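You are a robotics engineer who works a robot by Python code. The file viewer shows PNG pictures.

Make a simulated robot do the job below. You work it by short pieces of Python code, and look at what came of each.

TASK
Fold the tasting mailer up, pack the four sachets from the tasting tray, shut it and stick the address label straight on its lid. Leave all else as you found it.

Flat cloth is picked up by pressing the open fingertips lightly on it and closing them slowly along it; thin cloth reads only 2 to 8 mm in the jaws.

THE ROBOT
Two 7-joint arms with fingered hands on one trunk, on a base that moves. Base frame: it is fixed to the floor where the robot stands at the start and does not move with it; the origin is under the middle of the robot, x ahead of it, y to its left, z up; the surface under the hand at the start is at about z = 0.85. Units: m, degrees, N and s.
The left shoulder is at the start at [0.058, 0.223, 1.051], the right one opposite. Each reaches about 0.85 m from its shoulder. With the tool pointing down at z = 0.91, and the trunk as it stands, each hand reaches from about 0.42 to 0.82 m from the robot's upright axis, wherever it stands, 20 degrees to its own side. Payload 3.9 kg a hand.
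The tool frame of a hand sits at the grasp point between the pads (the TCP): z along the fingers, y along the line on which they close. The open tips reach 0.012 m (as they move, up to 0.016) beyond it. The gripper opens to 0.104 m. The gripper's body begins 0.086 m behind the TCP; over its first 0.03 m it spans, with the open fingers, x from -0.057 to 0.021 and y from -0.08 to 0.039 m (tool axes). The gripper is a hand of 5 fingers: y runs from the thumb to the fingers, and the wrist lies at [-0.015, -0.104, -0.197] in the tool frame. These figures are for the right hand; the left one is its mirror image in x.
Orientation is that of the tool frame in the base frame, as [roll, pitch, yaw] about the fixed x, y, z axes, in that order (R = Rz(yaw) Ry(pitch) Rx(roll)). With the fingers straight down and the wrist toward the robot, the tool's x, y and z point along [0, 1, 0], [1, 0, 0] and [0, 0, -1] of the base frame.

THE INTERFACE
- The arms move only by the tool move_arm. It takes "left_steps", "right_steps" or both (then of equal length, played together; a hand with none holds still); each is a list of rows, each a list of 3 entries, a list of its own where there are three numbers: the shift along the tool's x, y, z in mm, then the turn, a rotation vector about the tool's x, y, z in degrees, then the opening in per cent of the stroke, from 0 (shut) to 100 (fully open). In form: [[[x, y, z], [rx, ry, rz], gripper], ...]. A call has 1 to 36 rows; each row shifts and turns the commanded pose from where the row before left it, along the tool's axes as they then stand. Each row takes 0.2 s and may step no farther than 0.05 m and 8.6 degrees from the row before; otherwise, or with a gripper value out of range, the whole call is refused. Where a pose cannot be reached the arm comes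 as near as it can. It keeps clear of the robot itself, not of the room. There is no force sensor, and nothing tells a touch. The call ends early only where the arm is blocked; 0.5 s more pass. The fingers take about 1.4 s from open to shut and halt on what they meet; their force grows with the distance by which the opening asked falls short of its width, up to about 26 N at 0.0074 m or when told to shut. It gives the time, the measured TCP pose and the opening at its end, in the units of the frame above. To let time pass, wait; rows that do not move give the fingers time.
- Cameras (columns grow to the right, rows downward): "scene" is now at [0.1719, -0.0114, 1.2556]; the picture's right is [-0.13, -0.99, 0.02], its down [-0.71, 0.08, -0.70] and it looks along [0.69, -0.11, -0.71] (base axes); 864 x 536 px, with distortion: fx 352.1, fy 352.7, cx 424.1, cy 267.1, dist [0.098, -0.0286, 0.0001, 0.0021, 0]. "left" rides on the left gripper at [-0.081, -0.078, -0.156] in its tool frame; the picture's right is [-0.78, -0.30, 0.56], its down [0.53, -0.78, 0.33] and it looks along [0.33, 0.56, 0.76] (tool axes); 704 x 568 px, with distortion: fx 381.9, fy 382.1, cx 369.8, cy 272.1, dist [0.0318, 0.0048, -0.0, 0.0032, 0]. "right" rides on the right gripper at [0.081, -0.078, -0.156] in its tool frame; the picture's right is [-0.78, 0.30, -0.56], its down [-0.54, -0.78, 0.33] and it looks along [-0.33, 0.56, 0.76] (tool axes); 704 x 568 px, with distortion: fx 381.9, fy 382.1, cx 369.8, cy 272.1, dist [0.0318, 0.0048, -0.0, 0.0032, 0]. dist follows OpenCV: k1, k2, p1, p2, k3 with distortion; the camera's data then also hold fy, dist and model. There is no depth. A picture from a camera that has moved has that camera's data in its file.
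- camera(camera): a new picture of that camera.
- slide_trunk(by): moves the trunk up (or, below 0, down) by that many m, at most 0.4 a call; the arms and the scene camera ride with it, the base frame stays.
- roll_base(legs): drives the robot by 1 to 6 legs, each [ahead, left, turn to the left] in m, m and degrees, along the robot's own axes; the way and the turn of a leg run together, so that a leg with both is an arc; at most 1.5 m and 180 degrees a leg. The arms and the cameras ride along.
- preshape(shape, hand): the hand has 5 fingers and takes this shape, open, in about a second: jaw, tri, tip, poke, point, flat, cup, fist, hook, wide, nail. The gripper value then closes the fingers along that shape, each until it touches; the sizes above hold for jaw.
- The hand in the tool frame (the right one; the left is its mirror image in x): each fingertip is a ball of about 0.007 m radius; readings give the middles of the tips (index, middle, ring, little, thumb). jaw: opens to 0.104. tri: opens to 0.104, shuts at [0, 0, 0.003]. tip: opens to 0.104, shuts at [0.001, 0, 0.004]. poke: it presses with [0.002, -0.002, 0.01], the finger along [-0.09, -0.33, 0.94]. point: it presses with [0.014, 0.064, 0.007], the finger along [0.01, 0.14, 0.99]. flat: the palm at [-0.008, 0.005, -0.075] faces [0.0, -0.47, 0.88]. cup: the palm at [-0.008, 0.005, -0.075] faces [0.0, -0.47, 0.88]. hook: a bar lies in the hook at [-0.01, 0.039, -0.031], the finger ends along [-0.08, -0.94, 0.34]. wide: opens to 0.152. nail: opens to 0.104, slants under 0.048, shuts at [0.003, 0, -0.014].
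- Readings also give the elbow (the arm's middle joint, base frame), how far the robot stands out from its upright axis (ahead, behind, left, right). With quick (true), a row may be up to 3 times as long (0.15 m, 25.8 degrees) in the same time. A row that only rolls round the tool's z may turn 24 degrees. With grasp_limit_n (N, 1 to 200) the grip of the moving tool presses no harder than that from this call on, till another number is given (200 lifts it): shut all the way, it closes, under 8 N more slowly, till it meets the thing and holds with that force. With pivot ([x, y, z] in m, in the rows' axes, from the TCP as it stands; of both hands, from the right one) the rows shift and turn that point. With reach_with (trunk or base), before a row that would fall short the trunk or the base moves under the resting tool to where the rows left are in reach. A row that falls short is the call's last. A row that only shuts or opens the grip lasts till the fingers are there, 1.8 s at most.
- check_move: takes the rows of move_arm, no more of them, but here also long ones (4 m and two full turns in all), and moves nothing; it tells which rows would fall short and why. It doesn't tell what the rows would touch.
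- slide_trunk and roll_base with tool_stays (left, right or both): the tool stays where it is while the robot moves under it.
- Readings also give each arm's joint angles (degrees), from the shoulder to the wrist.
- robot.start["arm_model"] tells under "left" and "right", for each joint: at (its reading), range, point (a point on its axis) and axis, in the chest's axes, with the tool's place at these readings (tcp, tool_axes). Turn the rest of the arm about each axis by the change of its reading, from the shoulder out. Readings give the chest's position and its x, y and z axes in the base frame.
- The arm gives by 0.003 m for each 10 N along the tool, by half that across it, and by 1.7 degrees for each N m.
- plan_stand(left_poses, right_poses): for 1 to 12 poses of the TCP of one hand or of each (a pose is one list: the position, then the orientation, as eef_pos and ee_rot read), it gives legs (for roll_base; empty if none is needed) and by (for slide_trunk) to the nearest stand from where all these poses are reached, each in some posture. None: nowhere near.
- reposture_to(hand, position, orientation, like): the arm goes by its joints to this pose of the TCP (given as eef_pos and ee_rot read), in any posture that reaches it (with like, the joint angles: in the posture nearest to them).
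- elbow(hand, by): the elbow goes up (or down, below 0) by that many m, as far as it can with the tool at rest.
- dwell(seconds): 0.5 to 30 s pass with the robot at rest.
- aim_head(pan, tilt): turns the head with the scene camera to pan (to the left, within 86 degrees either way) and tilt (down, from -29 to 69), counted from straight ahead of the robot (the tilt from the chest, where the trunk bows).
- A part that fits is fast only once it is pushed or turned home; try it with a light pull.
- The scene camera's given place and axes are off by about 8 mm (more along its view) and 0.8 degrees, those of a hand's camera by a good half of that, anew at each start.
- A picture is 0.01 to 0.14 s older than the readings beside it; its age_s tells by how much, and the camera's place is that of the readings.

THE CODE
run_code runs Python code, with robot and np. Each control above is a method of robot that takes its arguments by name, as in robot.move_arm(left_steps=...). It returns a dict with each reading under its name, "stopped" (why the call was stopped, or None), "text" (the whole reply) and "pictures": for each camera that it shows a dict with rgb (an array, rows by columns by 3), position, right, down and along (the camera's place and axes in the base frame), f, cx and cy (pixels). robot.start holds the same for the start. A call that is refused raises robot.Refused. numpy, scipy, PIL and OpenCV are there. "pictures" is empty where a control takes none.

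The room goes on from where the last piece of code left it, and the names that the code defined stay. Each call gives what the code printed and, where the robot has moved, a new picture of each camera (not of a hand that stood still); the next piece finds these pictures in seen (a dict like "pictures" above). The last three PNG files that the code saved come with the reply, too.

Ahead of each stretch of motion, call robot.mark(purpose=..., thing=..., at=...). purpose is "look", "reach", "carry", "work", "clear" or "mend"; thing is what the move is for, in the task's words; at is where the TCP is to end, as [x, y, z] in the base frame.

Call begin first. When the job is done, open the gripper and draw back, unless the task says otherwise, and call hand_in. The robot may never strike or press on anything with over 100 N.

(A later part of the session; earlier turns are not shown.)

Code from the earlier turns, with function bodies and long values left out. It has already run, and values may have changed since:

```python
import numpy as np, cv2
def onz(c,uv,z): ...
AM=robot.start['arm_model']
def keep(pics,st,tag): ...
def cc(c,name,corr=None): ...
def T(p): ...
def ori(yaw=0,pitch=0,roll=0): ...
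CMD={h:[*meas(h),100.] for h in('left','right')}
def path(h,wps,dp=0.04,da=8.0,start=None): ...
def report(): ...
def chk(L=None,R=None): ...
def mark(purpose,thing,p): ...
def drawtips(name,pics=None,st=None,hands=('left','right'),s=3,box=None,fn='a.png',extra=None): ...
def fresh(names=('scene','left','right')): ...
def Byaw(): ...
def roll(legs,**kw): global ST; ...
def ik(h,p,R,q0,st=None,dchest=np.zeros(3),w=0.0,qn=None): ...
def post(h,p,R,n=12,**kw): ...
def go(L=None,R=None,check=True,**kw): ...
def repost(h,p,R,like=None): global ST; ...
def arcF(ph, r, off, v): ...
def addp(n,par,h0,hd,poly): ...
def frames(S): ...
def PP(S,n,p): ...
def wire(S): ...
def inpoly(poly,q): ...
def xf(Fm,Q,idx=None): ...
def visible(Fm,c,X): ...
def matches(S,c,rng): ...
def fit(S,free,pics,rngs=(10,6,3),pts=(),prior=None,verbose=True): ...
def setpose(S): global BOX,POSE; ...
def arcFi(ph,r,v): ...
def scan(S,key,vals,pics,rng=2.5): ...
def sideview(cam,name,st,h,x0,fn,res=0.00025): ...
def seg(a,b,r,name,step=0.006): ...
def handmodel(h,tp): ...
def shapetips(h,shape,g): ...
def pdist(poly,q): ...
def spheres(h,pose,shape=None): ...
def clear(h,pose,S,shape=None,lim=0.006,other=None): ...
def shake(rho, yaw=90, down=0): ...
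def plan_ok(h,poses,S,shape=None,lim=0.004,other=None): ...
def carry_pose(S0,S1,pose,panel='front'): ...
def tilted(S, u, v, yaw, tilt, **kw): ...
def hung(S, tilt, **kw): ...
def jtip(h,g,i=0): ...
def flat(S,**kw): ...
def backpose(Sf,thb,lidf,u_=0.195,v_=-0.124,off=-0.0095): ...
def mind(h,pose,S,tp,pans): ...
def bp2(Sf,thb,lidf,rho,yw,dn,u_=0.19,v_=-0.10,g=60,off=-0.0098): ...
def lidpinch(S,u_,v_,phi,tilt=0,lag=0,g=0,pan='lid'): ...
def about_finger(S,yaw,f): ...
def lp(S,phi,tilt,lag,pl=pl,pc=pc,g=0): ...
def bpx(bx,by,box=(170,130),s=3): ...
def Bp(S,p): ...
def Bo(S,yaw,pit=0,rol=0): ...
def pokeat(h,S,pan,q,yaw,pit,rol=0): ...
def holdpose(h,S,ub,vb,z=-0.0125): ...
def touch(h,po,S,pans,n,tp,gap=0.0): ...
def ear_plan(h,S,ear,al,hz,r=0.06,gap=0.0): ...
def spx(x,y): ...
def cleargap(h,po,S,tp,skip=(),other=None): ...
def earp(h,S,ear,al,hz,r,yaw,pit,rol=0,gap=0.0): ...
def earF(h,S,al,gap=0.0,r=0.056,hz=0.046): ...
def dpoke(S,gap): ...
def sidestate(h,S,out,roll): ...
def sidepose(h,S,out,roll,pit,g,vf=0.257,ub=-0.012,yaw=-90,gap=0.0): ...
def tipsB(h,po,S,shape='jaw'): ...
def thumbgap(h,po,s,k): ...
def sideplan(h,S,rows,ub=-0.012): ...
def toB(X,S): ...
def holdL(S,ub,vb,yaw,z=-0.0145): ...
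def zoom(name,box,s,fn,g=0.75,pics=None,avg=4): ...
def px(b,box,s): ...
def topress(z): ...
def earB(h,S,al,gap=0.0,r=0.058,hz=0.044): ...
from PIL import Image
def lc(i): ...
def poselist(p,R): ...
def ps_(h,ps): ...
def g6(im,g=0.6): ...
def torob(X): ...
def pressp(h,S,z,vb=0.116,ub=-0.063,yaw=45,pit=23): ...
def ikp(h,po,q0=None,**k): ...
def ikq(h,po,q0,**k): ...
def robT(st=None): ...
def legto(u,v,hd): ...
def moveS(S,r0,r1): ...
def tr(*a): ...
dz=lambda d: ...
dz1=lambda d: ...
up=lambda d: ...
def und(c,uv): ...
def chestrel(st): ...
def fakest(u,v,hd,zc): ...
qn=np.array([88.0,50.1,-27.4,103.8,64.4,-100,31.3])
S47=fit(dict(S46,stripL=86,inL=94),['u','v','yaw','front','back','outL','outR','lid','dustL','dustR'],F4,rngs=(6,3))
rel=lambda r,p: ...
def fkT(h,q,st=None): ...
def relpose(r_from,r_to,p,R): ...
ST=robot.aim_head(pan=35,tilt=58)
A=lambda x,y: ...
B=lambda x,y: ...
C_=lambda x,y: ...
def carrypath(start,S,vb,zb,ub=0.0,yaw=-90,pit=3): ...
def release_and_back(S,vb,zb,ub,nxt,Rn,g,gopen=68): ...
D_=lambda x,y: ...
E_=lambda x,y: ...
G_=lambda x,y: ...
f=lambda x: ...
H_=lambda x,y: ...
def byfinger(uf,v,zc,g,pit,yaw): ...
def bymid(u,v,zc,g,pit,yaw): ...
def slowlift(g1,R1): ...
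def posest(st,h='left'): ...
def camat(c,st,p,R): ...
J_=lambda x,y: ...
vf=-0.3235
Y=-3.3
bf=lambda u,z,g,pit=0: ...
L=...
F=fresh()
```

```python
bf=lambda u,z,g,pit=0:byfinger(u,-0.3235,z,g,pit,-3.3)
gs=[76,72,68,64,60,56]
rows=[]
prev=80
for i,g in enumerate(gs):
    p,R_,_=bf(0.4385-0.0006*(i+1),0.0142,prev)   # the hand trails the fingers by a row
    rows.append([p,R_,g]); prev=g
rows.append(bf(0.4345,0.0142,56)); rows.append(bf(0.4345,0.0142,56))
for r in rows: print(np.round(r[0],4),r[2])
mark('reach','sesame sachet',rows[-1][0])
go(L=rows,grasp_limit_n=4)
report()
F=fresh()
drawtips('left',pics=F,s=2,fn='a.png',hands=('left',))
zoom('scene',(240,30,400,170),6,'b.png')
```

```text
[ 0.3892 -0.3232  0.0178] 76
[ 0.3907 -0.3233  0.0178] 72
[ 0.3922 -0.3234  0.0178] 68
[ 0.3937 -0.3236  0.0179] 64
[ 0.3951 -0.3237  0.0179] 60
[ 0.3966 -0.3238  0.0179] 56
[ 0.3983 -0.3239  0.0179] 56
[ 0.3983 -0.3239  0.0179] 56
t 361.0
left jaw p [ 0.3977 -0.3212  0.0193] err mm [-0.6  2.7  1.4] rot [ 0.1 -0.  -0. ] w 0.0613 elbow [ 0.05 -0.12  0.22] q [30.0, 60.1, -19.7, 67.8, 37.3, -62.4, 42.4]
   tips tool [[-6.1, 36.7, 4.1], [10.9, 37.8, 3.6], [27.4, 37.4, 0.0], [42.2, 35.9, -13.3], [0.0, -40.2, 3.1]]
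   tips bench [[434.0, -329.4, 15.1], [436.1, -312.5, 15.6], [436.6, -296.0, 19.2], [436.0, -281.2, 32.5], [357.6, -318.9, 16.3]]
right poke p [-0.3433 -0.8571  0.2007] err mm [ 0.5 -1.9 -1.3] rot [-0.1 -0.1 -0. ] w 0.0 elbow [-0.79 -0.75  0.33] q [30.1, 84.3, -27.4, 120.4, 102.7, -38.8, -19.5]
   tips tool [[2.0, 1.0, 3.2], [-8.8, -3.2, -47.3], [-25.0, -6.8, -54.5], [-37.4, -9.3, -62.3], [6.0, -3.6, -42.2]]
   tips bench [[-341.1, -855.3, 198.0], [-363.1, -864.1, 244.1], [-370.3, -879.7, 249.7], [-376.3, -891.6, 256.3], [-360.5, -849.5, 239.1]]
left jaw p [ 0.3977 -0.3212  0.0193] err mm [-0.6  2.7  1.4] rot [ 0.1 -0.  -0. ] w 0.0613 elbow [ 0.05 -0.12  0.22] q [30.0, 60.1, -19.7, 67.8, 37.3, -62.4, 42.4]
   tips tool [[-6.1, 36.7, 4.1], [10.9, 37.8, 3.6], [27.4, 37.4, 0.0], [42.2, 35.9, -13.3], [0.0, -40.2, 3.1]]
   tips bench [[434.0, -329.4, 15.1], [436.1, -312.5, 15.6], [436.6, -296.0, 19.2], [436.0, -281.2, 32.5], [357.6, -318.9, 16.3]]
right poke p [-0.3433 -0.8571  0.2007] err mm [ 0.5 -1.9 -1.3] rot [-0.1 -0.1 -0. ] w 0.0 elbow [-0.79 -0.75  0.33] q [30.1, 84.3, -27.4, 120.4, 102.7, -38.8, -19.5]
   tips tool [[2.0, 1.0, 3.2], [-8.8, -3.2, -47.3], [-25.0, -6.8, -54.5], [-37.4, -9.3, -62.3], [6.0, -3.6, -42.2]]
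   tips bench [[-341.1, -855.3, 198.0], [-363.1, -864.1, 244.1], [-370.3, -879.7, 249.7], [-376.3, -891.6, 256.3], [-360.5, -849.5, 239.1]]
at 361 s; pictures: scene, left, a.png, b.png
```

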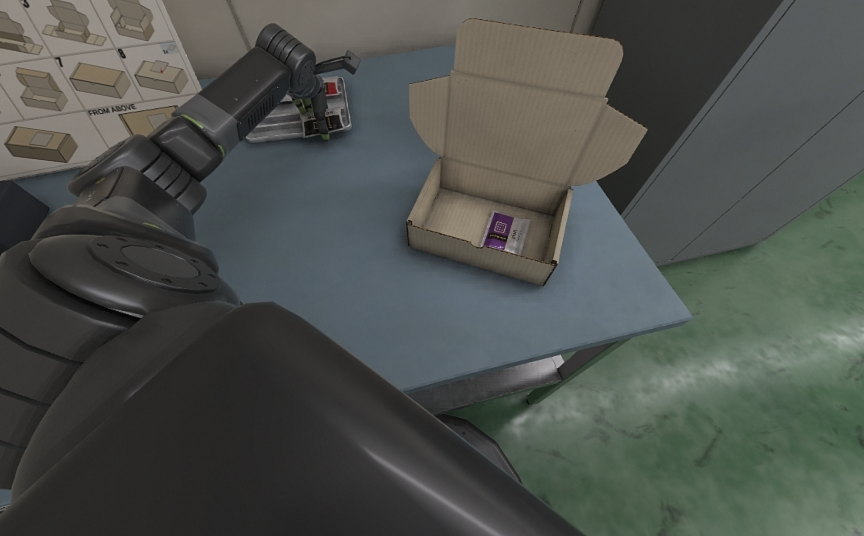

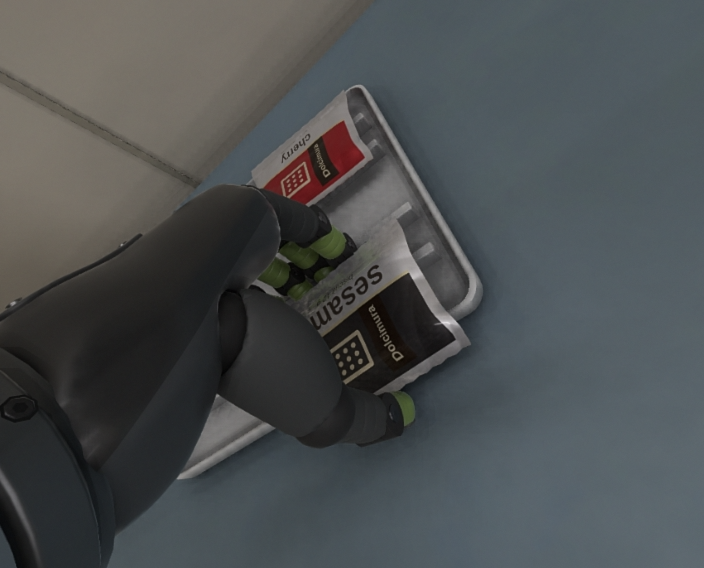

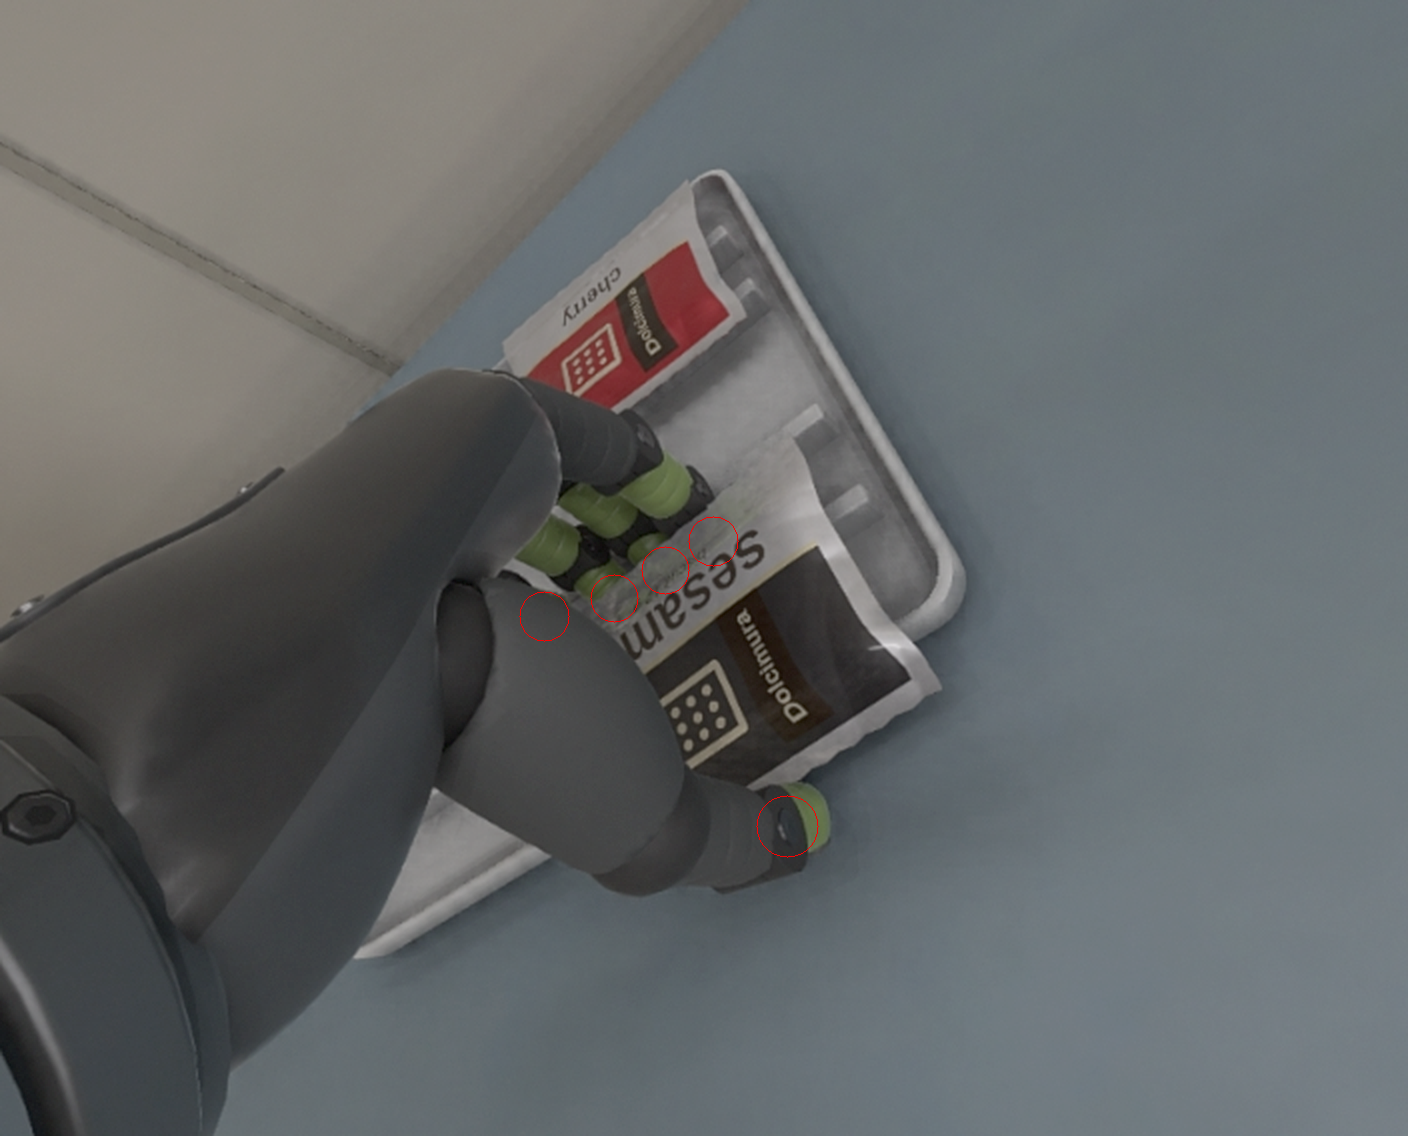

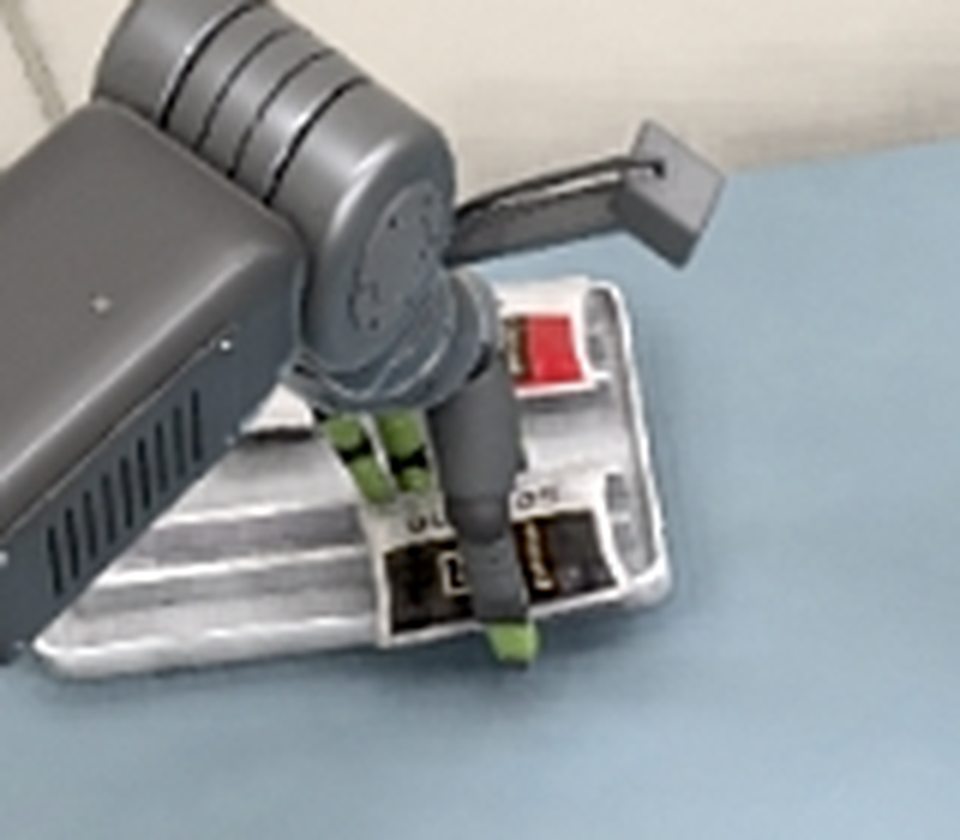

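```python
cl=cc(F['left'],'left'); cs=cc(F['scene'],'scene')
for a,b in [((395,216.5),(341.2,109.2)),((470.5,344),(345,131.7))]:
    X=tr((cl,a),(cs,b)); print(X if not isinstance(X,tuple) else X)
    X=X[0] if isinstance(X,tuple) else X
    print(np.round(T(X),4))
for z in (0.012,0.016,0.02,0.025,0.03,0.035):
    print(z,np.round(T(onz(cl,(395,216.5),0.85+z)),4),np.round(T(onz(cl,(470.5,344),0.85+z)),4), np.round(T(onz(cs,(304.2,137.8),0.85+z)),4), np.round(T(onz(cs,(345,131.7),0.85+z)),4))
zoom('left',(250,150,520,460),4,'a.png')
```

```text
[ 0.83276508 -0.50065635  0.86572981]
[ 0.4446 -0.3657  0.0157]
[ 0.75973264 -0.4713766   0.86418257]
[ 0.366  -0.3641  0.0142]
0.012 [[ 0.4496 -0.3626  0.012 ]] [[ 0.3668 -0.3633  0.012 ]] [[ 0.3706 -0.2747  0.012 ]] [[ 0.3686 -0.3645  0.012 ]]
0.016 [[ 0.4461 -0.3635  0.016 ]] [[ 0.3655 -0.3641  0.016 ]] [[ 0.3654 -0.2754  0.016 ]] [[ 0.3634 -0.3645  0.016 ]]
0.02 [[ 0.4426 -0.3643  0.02  ]] [[ 0.3641 -0.365   0.02  ]] [[ 0.3601 -0.2761  0.02  ]] [[ 0.3581 -0.3646  0.02  ]]
0.025 [[ 0.4383 -0.3654  0.025 ]] [[ 0.3623 -0.3661  0.025 ]] [[ 0.3535 -0.277   0.025 ]] [[ 0.3516 -0.3646  0.025 ]]
0.03 [[ 0.434  -0.3666  0.03  ]] [[ 0.3606 -0.3672  0.03  ]] [[ 0.347  -0.2779  0.03  ]] [[ 0.345  -0.3647  0.03  ]]
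0.035 [[ 0.4296 -0.3677  0.035 ]] [[ 0.3589 -0.3683  0.035 ]] [[ 0.3404 -0.2788  0.035 ]] [[ 0.3385 -0.3647  0.035 ]]
at 361 s; pictures: a.png
```

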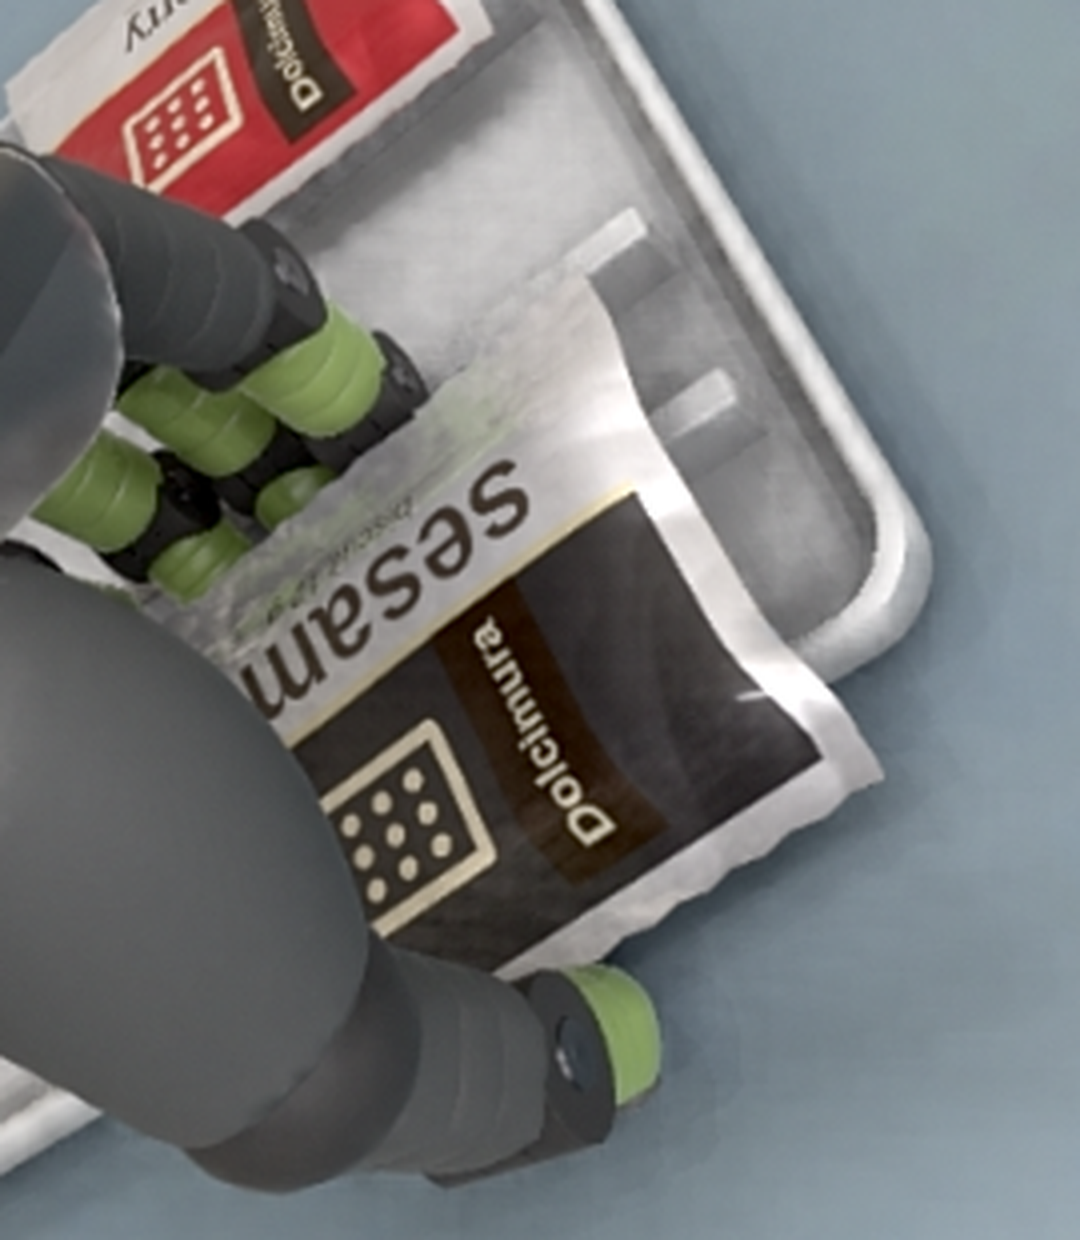

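```python
p0,R0,_=CMD['left']
rows=[[p0+[0,0,0.004],R0,56],[p0+[-0.0005,0,0.009],R0,52],[p0+[-0.002,0,0.016],R0,52],[p0+[-0.005,0,0.028],R0,52]]
mark('carry','sesame sachet',Bp(S47,[0,0.04,0.02]))
go(L=rows,quiet=True)
report()
F=fresh()
drawtips('left',pics=F,s=2,fn='a.png',hands=('left',))
zoom('scene',(240,30,400,170),6,'b.png')
```

```text
left jaw p [ 0.3912 -0.3209  0.0468] err mm [-2.1  3.   0.9] rot [ 0. -0. -0.] w 0.0578 elbow [ 0.05 -0.11  0.23] q [29.7, 62.7, -18.4, 72.4, 38.8, -66.2, 43.4]
   tips tool [[-6.0, 34.2, 3.4], [11.0, 34.7, 4.1], [28.0, 36.7, 0.4], [42.8, 34.5, -12.9], [-0.4, -37.2, 2.5]]
   tips bench [[425.0, -328.9, 43.4], [426.5, -311.9, 42.7], [429.4, -295.1, 46.4], [428.1, -280.2, 59.7], [354.0, -319.2, 44.3]]
right poke p [-0.3433 -0.857   0.2008] err mm [ 0.5 -1.8 -1.2] rot [-0.1 -0.1 -0. ] w 0.0 elbow [-0.79 -0.75  0.33] q [30.1, 84.3, -27.4, 120.4, 102.7, -38.8, -19.5]
   tips tool [[2.0, 1.0, 3.2], [-8.8, -3.2, -47.3], [-25.0, -6.8, -54.5], [-37.4, -9.3, -62.3], [6.0, -3.6, -42.2]]
   tips bench [[-341.1, -855.2, 198.1], [-363.2, -864.0, 244.2], [-370.3, -879.6, 249.8], [-376.4, -891.5, 256.4], [-360.6, -849.4, 239.2]]
at 362 s; pictures: scene, left, a.png, b.png
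```

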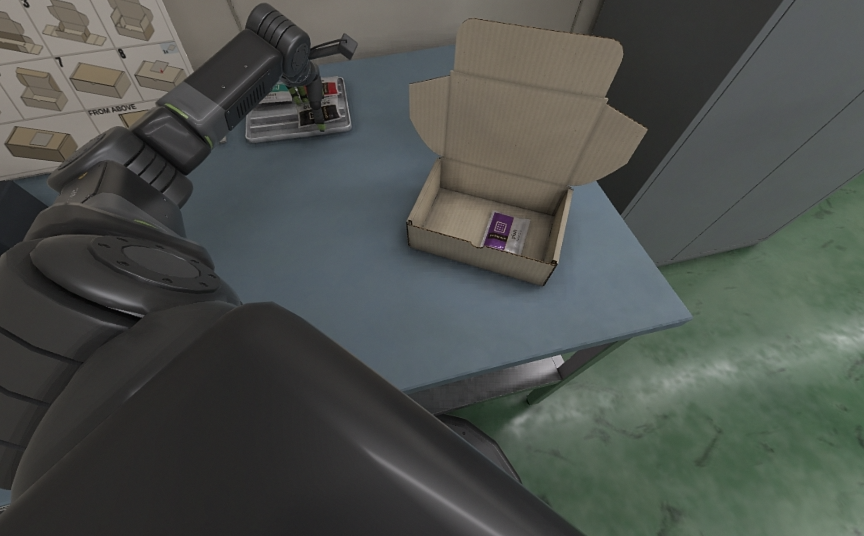

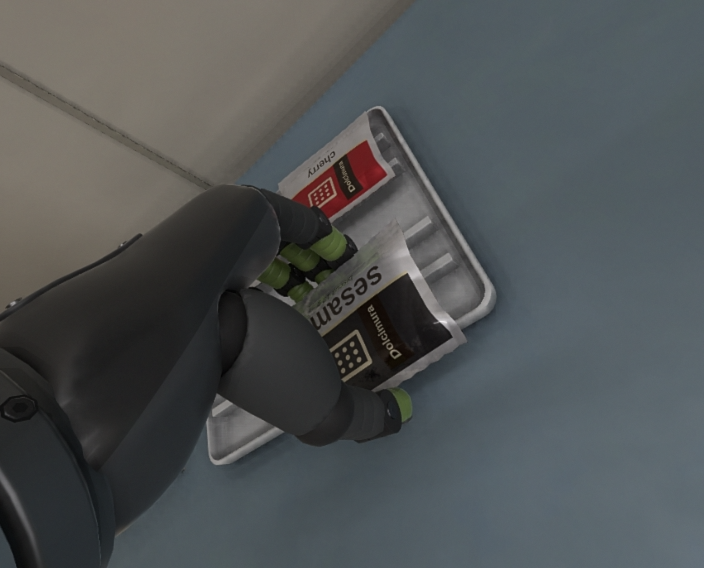

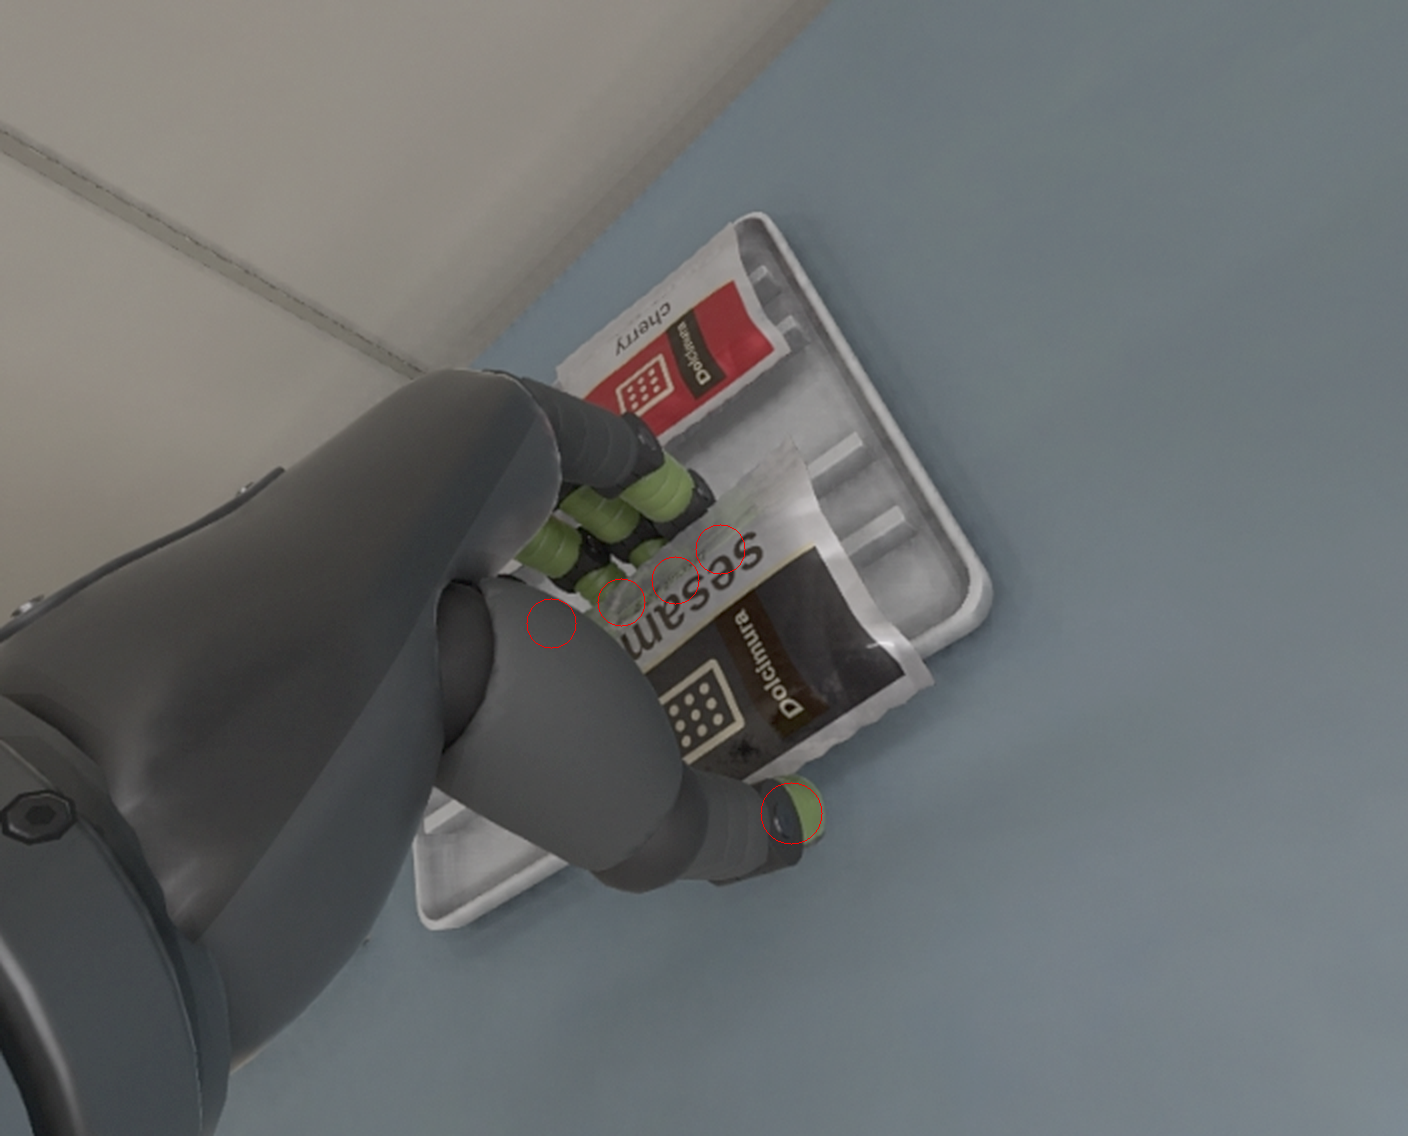

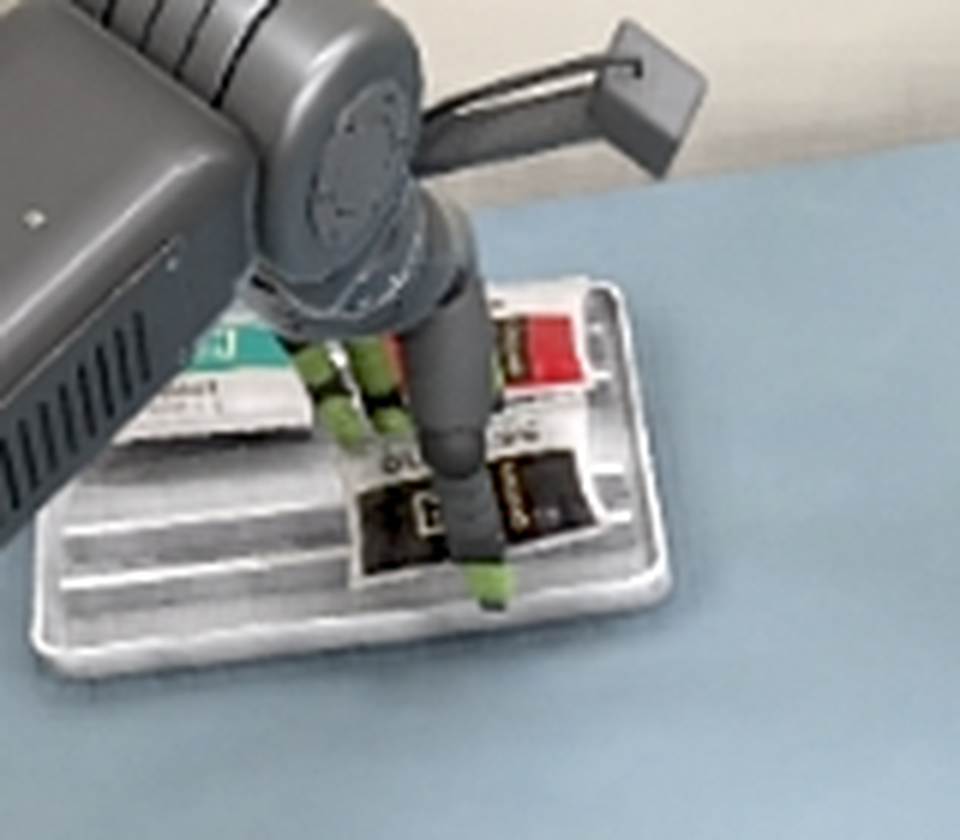

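```python
for vb in (0.040,0.046,0.05):
    for g in (52,68,75):
        print(vb,g,cleargap('left',[Bp(S47,[0,vb,0.0175]),Bo(S47,-90,1),g],S47,'jaw'))
```

```text
0.04 52 (4, 'thumb3|base')
0.04 68 (4, 'thumb3|base')
0.04 75 (4, 'thumb3|base')
0.046 52 (4, 'thumb3|base')
0.046 68 (4, 'thumb3|base')
0.046 75 (4, 'thumb3|base')
0.05 52 (4, 'thumb3|base')
0.05 68 (4, 'thumb3|base')
0.05 75 (4, 'thumb3|base')
at 362 s; pictures: none, as the robot has not moved
```

```python
print(robT(), qn, ST['chest_position'] if 'chest_position' in ST else [k for k in ST.keys()])
sk=[(n,'base') for n in set(spheres('left',CMD['left'],'jaw')[2])]
for vb in (0.046,0.05):
    for g in (52,68,75):
        print(vb,g,cleargap('left',[Bp(S47,[0,vb,0.0175]),Bo(S47,-90,1),g],S47,'jaw',skip=sk))
```

```text
[ -0.40408308  -0.3584744  -49.97624788] [  88.    50.1  -27.4  103.8   64.4 -100.    31.3] ['stopped', 'text', 'time_s', 'left_eef_pos', 'left_ee_rot', 'left_gripper_width', 'left_shape', 'left_fingertips', 'left_joint angles', 'left_elbow', 'right_eef_pos', 'right_ee_rot', 'right_gripper_width', 'right_shape', 'right_fingertips', 'right_joint angles', 'right_elbow', "left joints allow a turn about the tool's z of", 'trunk travel left (down, up)', 'robot x, y, heading', 'stands out', 'chest position', 'chest axes', 'head pan, tilt', 'pictures']
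0.046 52 (14, 'wrist|dustL')
0.046 68 (14, 'wrist|dustL')
0.046 75 (13, 'thumb3|inL')
0.05 52 (14, 'wrist|dustL')
0.05 68 (13, 'thumb3|inL')
0.05 75 (9, 'thumb3|inL')
at 362 s; pictures: none, as the robot has not moved
```

```python
q0=np.array(ST['left_joint angles'])
def reachmargin(st,po,q0):
    q,e,el,wr,m=ik('left',po[0],po[1],q0,st=st)
    return q,e,el,m
targets={'cherry':byfinger(0.582,-0.326,0.027,80,2,-4.5),'cherry_lo':byfinger(0.560,-0.326,0.014,80,2,-4.5),'mint':byfinger(0.589,-0.215,0.027,80,2,-3.5),'mint_lo':byfinger(0.567,-0.215,0.014,80,2,-3.5),
 'boxR':[Bp(S47,[0,-0.04,0.03]),Bo(S47,-90,1),55],'boxL':[Bp(S47,[0,0.045,0.03]),Bo(S47,-90,1),55],'boxup':[Bp(S47,[0,-0.03,0.12]),Bo(S47,-90,3),55]}
print(AM['left']['range'])
for (u,v,hd,zc) in [(-0.404,-0.3585,-50,1.2085),(-0.40,-0.3585,-62,1.2085),(-0.385,-0.3585,-62,1.2085),(-0.385,-0.3585,-50,1.2085),(-0.385,-0.3585,-62,1.18),(-0.404,-0.3585,-50,1.15),(-0.404,-0.3585,-50,1.12),(-0.39,-0.3585,-56,1.17)]:
    st=fakest(u,v,hd,zc); print((u,v,hd,zc))
    for k,po in targets.items():
        q,e,el,m=reachmargin(st,po,q0 if 'box' not in k else qn)
        print('   ',k,np.round(q),round(e,1),np.round(el,2),round(m,1))
```

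```text
[[-66.0, 170.0], [-23.0, 147.0], [-147.0, 147.0], [2.0, 144.0], [-164.0, 164.0], [-115.0, 115.0], [-172.0, 172.0]]
(-0.404, -0.3585, -50, 1.2085)
    cherry [ 70.  44. -27.   7.  36. -39.   8.] 31.8 [ 0.09 -0.26  0.29] 5.3
    cherry_lo [ 68.  43. -22.   7.  32. -39.   8.] 15.7 [ 0.09 -0.26  0.28] 5.3
    mint [ 66.  53. -34.   7.  55. -38.  -4.] 34.2 [ 0.09 -0.21  0.29] 5.3
    mint_lo [ 64.  53. -30.   7.  54. -38.  -5.] 18.1 [ 0.09 -0.21  0.28] 5.3
    boxR [ 45.  42. -47.  95.  82. -70. -40.] 0.0 [ 0.05 -0.23  0.19] 45.5
    boxL [ 34.  49. -33.  97.  86. -75. -50.] 0.0 [ 0.05 -0.17  0.18] 40.3
    boxup [ 51.  45. -41. 100.  87. -78. -34.] 0.0 [ 0.07 -0.23  0.21] 37.2
(-0.4, -0.3585, -62, 1.2085)
    cherry [ 62.  58. -17.   7.  40. -41.   2.] 5.2 [ 0.12 -0.28  0.29] 5.3
    cherry_lo [ 40.  62. -13.  30.  44. -47.  17.] 0.0 [ 0.11 -0.23  0.25] 28.1
    mint [ 52.  66.  -4.   7.  47. -41. -11.] 13.4 [ 0.12 -0.23  0.29] 5.3
    mint_lo [ 36.  66.   4.  18.  48. -44.  -5.] 0.0 [ 0.11 -0.21  0.26] 16.3
    boxR [ 38.  62. -47. 106.  87. -57. -34.] 0.0 [ 0.1  -0.23  0.23] 37.5
    boxL [ 17.  72. -27. 107.  97. -57. -47.] 0.0 [ 0.1  -0.16  0.26] 36.8
    boxup [ 37.  64. -32. 111.  92. -69. -30.] 0.0 [ 0.11 -0.22  0.24] 32.5
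(-0.385, -0.3585, -62, 1.2085)
    cherry [ 45.  61. -14.  26.  43. -48.  13.] 0.0 [ 0.13 -0.24  0.26] 24.2
    cherry_lo [ 29.  65. -10.  41.  46. -49.  24.] 0.0 [ 0.12 -0.2   0.24] 38.9
    mint [ 51.  66.   2.   7.  42. -42. -12.] 0.8 [ 0.14 -0.23  0.29] 5.3
    mint_lo [ 15.  67.  12.  34.  52. -47.   6.] 0.0 [ 0.11 -0.17  0.24] 32.2
    boxR [ 37.  62. -47. 109.  84. -57. -30.] 0.0 [ 0.12 -0.23  0.23] 35.1
    boxL [ 16.  72. -28. 110.  95. -56. -44.] 0.0 [ 0.11 -0.16  0.26] 33.9
    boxup [ 36.  62. -31. 114.  90. -69. -27.] 0.0 [ 0.12 -0.22  0.24] 30.0
(-0.385, -0.3585, -50, 1.2085)
    cherry [ 70.  43. -19.   7.  28. -40.   7.] 15.7 [ 0.11 -0.26  0.29] 5.3
    cherry_lo [ 66.  44. -26.  11.  36. -42.  10.] 0.0 [ 0.11 -0.26  0.27] 9.1
    mint [ 66.  53. -30.   7.  52. -39.  -5.] 18.1 [ 0.11 -0.21  0.29] 5.3
    mint_lo [ 64.  53. -28.   7.  52. -40.  -5.] 2.0 [ 0.11 -0.21  0.28] 5.3
    boxR [ 46.  43. -50.  98.  81. -67. -36.] 0.0 [ 0.07 -0.23  0.19] 45.6
    boxL [ 33.  49. -33. 100.  85. -74. -46.] 0.0 [ 0.06 -0.17  0.18] 41.3
    boxup [ 49.  43. -40. 104.  85. -78. -31.] 0.0 [ 0.08 -0.23  0.2 ] 36.7
(-0.385, -0.3585, -62, 1.18)
    cherry [ 41.  65. -10.  36.  44. -53.  17.] 0.0 [ 0.13 -0.22  0.23] 33.5
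    cherry_lo [ 25.  67.  -4.  47.  46. -54.  25.] 0.0 [ 0.12 -0.19  0.22] 45.4
    mint [ 33.  68.  11.  26.  45. -51.  -2.] 0.0 [ 0.13 -0.2   0.24] 23.5
    mint_lo [ 13.  65.  28.  41.  42. -55.   5.] 0.0 [ 0.11 -0.17  0.2 ] 38.9
    boxR [ 34.  60. -36. 113.  83. -64. -28.] 0.0 [ 0.12 -0.23  0.19] 31.1
    boxL [ 15.  75. -22. 114.  97. -57. -42.] 0.0 [ 0.12 -0.16  0.24] 30.1
    boxup [ 41.  65. -31. 117.  93. -71. -24.] 0.0 [ 0.13 -0.23  0.22] 27.4
(-0.404, -0.3585, -50, 1.15)
    cherry [ 80.  45. -23.   7.  30. -46.   4.] 11.3 [ 0.11 -0.27  0.26] 5.3
    cherry_lo [ 68.  49. -22.  24.  33. -53.  12.] 0.0 [ 0.1  -0.24  0.22] 22.0
    mint [ 77.  55. -15.   7.  33. -46.  -8.] 15.8 [ 0.11 -0.22  0.26] 5.3
    mint_lo [ 69.  56. -16.  15.  39. -49.  -4.] 0.0 [ 0.11 -0.2   0.23] 13.1
    boxR [ 49.  43. -40. 103.  82. -78. -33.] 0.0 [ 0.07 -0.24  0.13] 37.2
    boxL [ 42.  55. -33. 105.  91. -77. -42.] 0.0 [ 0.07 -0.17  0.15] 37.6
    boxup [ 60.  47. -39. 105.  91. -82. -28.] 0.0 [ 0.09 -0.25  0.18] 32.6
(-0.404, -0.3585, -50, 1.12)
    cherry [ 86.  46. -24.   7.  29. -50.   3.] 3.0 [ 0.12 -0.28  0.24] 5.3
    cherry_lo [ 67.  53. -24.  34.  36. -59.  15.] 0.0 [ 0.11 -0.22  0.19] 32.1
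    mint [ 83.  56. -17.   7.  33. -50.  -8.] 8.5 [ 0.12 -0.22  0.24] 5.3
    mint_lo [ 64.  61. -19.  28.  44. -56.   2.] 0.0 [ 0.11 -0.18  0.2 ] 26.3
    boxR [ 54.  45. -40. 107.  84. -80. -29.] 0.0 [ 0.08 -0.25  0.12] 35.3
    boxL [ 49.  60. -37. 108.  96. -76. -39.] 0.0 [ 0.09 -0.17  0.15] 36.1
    boxup [ 65.  48. -40. 107.  94. -84. -24.] 0.0 [ 0.1  -0.25  0.16] 30.9
(-0.39, -0.3585, -56, 1.17)
    cherry [ 61.  55. -15.  24.  33. -52.  10.] 0.0 [ 0.13 -0.25  0.23] 21.9
    cherry_lo [ 47.  61. -19.  40.  42. -55.  21.] 0.0 [ 0.11 -0.2   0.21] 38.4
    mint [ 68.  62. -15.   7.  43. -46. -10.] 1.0 [ 0.13 -0.22  0.27] 5.3
    mint_lo [ 37.  67.  -6.  35.  50. -51.   7.] 0.0 [ 0.11 -0.16  0.22] 32.9
    boxR [ 40.  50. -37. 108.  81. -72. -30.] 0.0 [ 0.09 -0.24  0.15] 35.5
    boxL [ 29.  63. -26. 110.  92. -70. -41.] 0.0 [ 0.09 -0.16  0.18] 34.2
    boxup [ 53.  57. -39. 112.  92. -75. -25.] 0.0 [ 0.12 -0.23  0.21] 32.4
at 362 s; pictures: none, as the robot has not moved
```

```python
vb=0.047; zb=0.0175
wp=[(p,R_,52) for p,R_,g in carrypath(None,S47,vb,zb)[:-1]]
wp=[(np.array([0.375,-0.315,0.075]),ori(-8,3),52)]+wp+[(Bp(S47,[0,vb,0.05]),Bo(S47,-90,1),52),(Bp(S47,[0,vb,0.028]),Bo(S47,-90,1),52),(Bp(S47,[0,vb,zb]),Bo(S47,-90,1),52)]
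rows=path('left',wp,dp=0.045)
print(len(rows)); print([cleargap('left',r,S47,'jaw',skip=sk) for r in rows])
mark('carry','sesame sachet',rows[-1][0])
go(L=rows,quiet=True)
report()
F=fresh()
drawtips('scene',pics=F,s=4,box=(380,100,660,300),fn='a.png',hands=('left',),extra=wire(S47))
```

```text
22
[(91, 'camera|dustL'), (107, 'camera|dustL'), (138, 'camera|dustL'), (176, 'camera|dustL'), (184, 'palm|dustL'), (155, 'index1|dustL'), (127, 'index1|dustL'), (103, 'index1|dustL'), (85, 'index1|dustL'), (74, 'middle1|dustL'), (58, 'ring1|dustL'), (46, 'ring1|dustL'), (36, 'little2|dustL'), (37, 'little2|dustL'), (38, 'middle3|stripL'), (41, 'little1|lid'), (22, 'thumb3|stripL'), (25, 'thumb3|inL'), (20, 'thumb3|inL'), (22, 'wrist|dustL'), (15, 'wrist|dustL'), (14, 'wrist|dustL')]
left jaw p [ 0.0593 -0.5392  0.0202] err mm [-0.2  0.7  2.7] rot [-0.2 -0.1 -0. ] w 0.0555 elbow [ 0.08 -0.28  0.45] q [-62.8, 140.3, 17.6, 96.3, 10.0, 26.6, 69.1]
   tips tool [[-6.5, 33.7, 3.6], [11.3, 34.6, 3.4], [28.3, 35.2, -0.1], [42.8, 33.1, -13.0], [0.6, -35.4, 3.0]]
   tips bench [[34.6, -563.2, 17.3], [48.8, -574.1, 17.5], [62.4, -584.3, 21.0], [75.7, -590.6, 33.8], [79.9, -510.5, 16.5]]
right poke p [-0.344  -0.8566  0.2008] err mm [-0.2 -1.4 -1.2] rot [-0.1  0.  -0. ] w 0.0 elbow [-0.79 -0.75  0.33] q [30.2, 84.3, -27.3, 120.5, 102.7, -38.9, -19.5]
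   tips tool [[2.0, 1.0, 3.2], [-8.8, -3.2, -47.3], [-25.0, -6.8, -54.5], [-37.4, -9.3, -62.3], [6.0, -3.6, -42.2]]
   tips bench [[-341.9, -854.7, 198.1], [-363.9, -863.6, 244.2], [-371.1, -879.2, 249.8], [-377.1, -891.1, 256.3], [-361.3, -849.0, 239.2]]
at 367 s; pictures: scene, left, a.png
```

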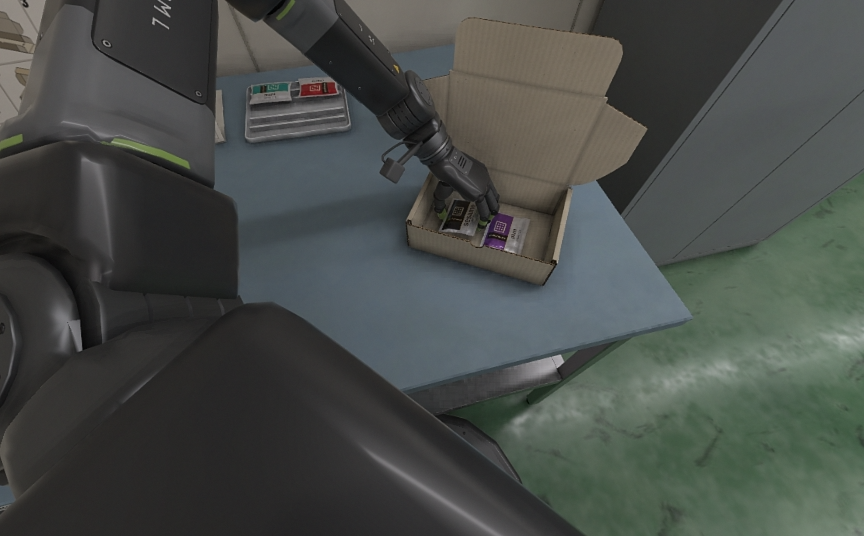

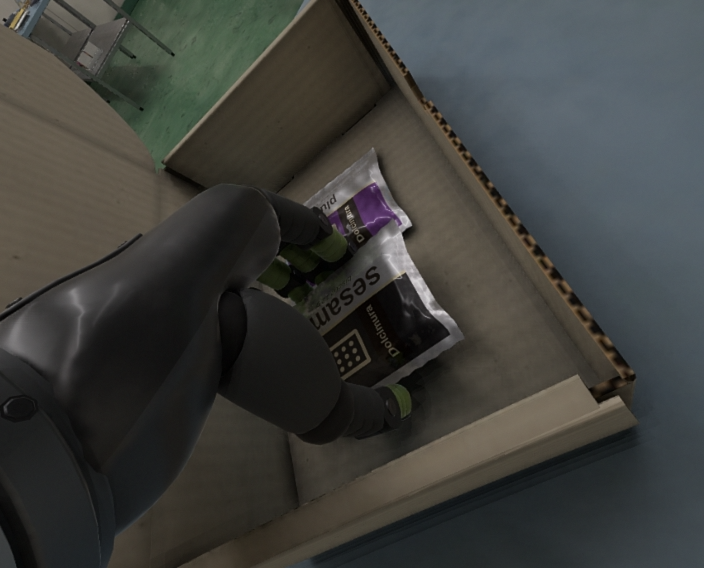

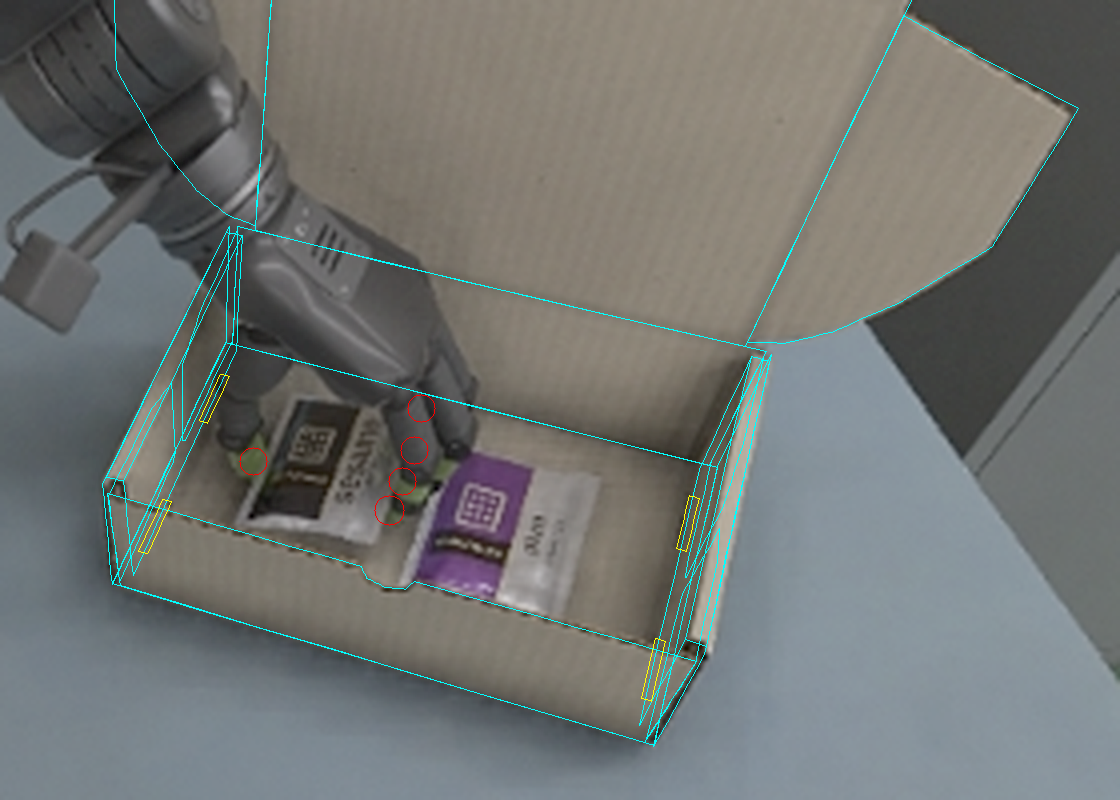

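```python
Rp_=Bo(S47,-90,1)
a=[[Bp(S47,[0,0.047,0.0165]),Rp_,76],[Bp(S47,[0,0.046,0.0165]),Rp_,76]]
b=path('left',[(Bp(S47,[0,0.043,0.026]),Rp_,76),(Bp(S47,[0,0.043,0.05]),Rp_,76)],start=a[-1],dp=0.045)
c=path('left',[(Bp(S47,[-0.003,0.047,0.105]),Bo(S47,-90,3),76),(Bp(S47,[-0.014,0.122,0.125]),Bo(S47,-78,5),78),(np.array([0.16,-0.36,0.135]),ori(-72,8),82),(np.array([0.30,-0.27,0.125]),ori(-28,8),82)],start=b[-1],dp=0.045)
print(chk(L=a+b+c))
print([cleargap('left',r,S47,'jaw',skip=sk) for r in a+b+c])
mark('clear','sesame sachet',b[-1][0])
go(L=a+b,quiet=True)
report()
F=fresh()
drawtips('scene',pics=F,s=4,box=(380,100,660,300),fn='a.png',hands=('left',))
```

```text
every row is in reach
left fingertips at the last pose, as now bent (base frame): [[0.75, -0.389, 0.977], [0.762, -0.377, 0.978], [0.775, -0.366, 0.981], [0.784, -0.354, 0.993], [0.708, -0.333, 0.968]]
None
[(11, 'thumb3|inL'), (12, 'thumb3|inL'), (15, 'wrist|dustL'), (15, 'thumb3|inL'), (14, 'thumb3|inL'), (21, 'thumb3|inL'), (22, 'thumb3|stripL'), (42, 'little3|lid'), (39, 'little3|dustL'), (35, 'little3|dustL'), (33, 'little3|dustL'), (38, 'little3|dustL'), (50, 'ring2|dustL'), (66, 'middle2|dustL'), (76, 'index2|dustL'), (97, 'index2|dustL'), (124, 'index2|dustL'), (154, 'index1|dustL'), (184, 'palm|dustL'), (176, 'camera|dustL')]
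left jaw p [ 0.0575 -0.5436  0.052 ] err mm [ 0.3 -0.4  2. ] rot [-0.2 -0.1 -0. ] w 0.0802 elbow [ 0.08 -0.28  0.48] q [-57.2, 141.6, 15.4, 98.3, 10.3, 28.2, 71.7]
   tips tool [[-6.6, 45.8, 3.9], [11.0, 46.1, 4.3], [28.3, 47.4, -0.5], [41.4, 45.0, -12.7], [0.2, -48.3, 3.1]]
   tips bench [[25.9, -577.5, 49.1], [40.2, -587.8, 48.6], [53.7, -598.7, 53.4], [66.0, -604.0, 65.6], [85.2, -504.1, 47.9]]
right poke p [-0.3441 -0.8566  0.2007] err mm [-0.3 -1.4 -1.3] rot [-0.1  0.  -0. ] w 0.0 elbow [-0.79 -0.75  0.33] q [30.2, 84.3, -27.3, 120.5, 102.7, -38.9, -19.5]
   tips tool [[2.0, 1.0, 3.2], [-8.8, -3.2, -47.3], [-25.0, -6.8, -54.5], [-37.4, -9.3, -62.3], [6.0, -3.6, -42.2]]
   tips bench [[-341.9, -854.8, 198.0], [-364.0, -863.6, 244.1], [-371.1, -879.3, 249.7], [-377.2, -891.2, 256.2], [-361.4, -849.0, 239.1]]
at 369 s; pictures: scene, left, a.png
```

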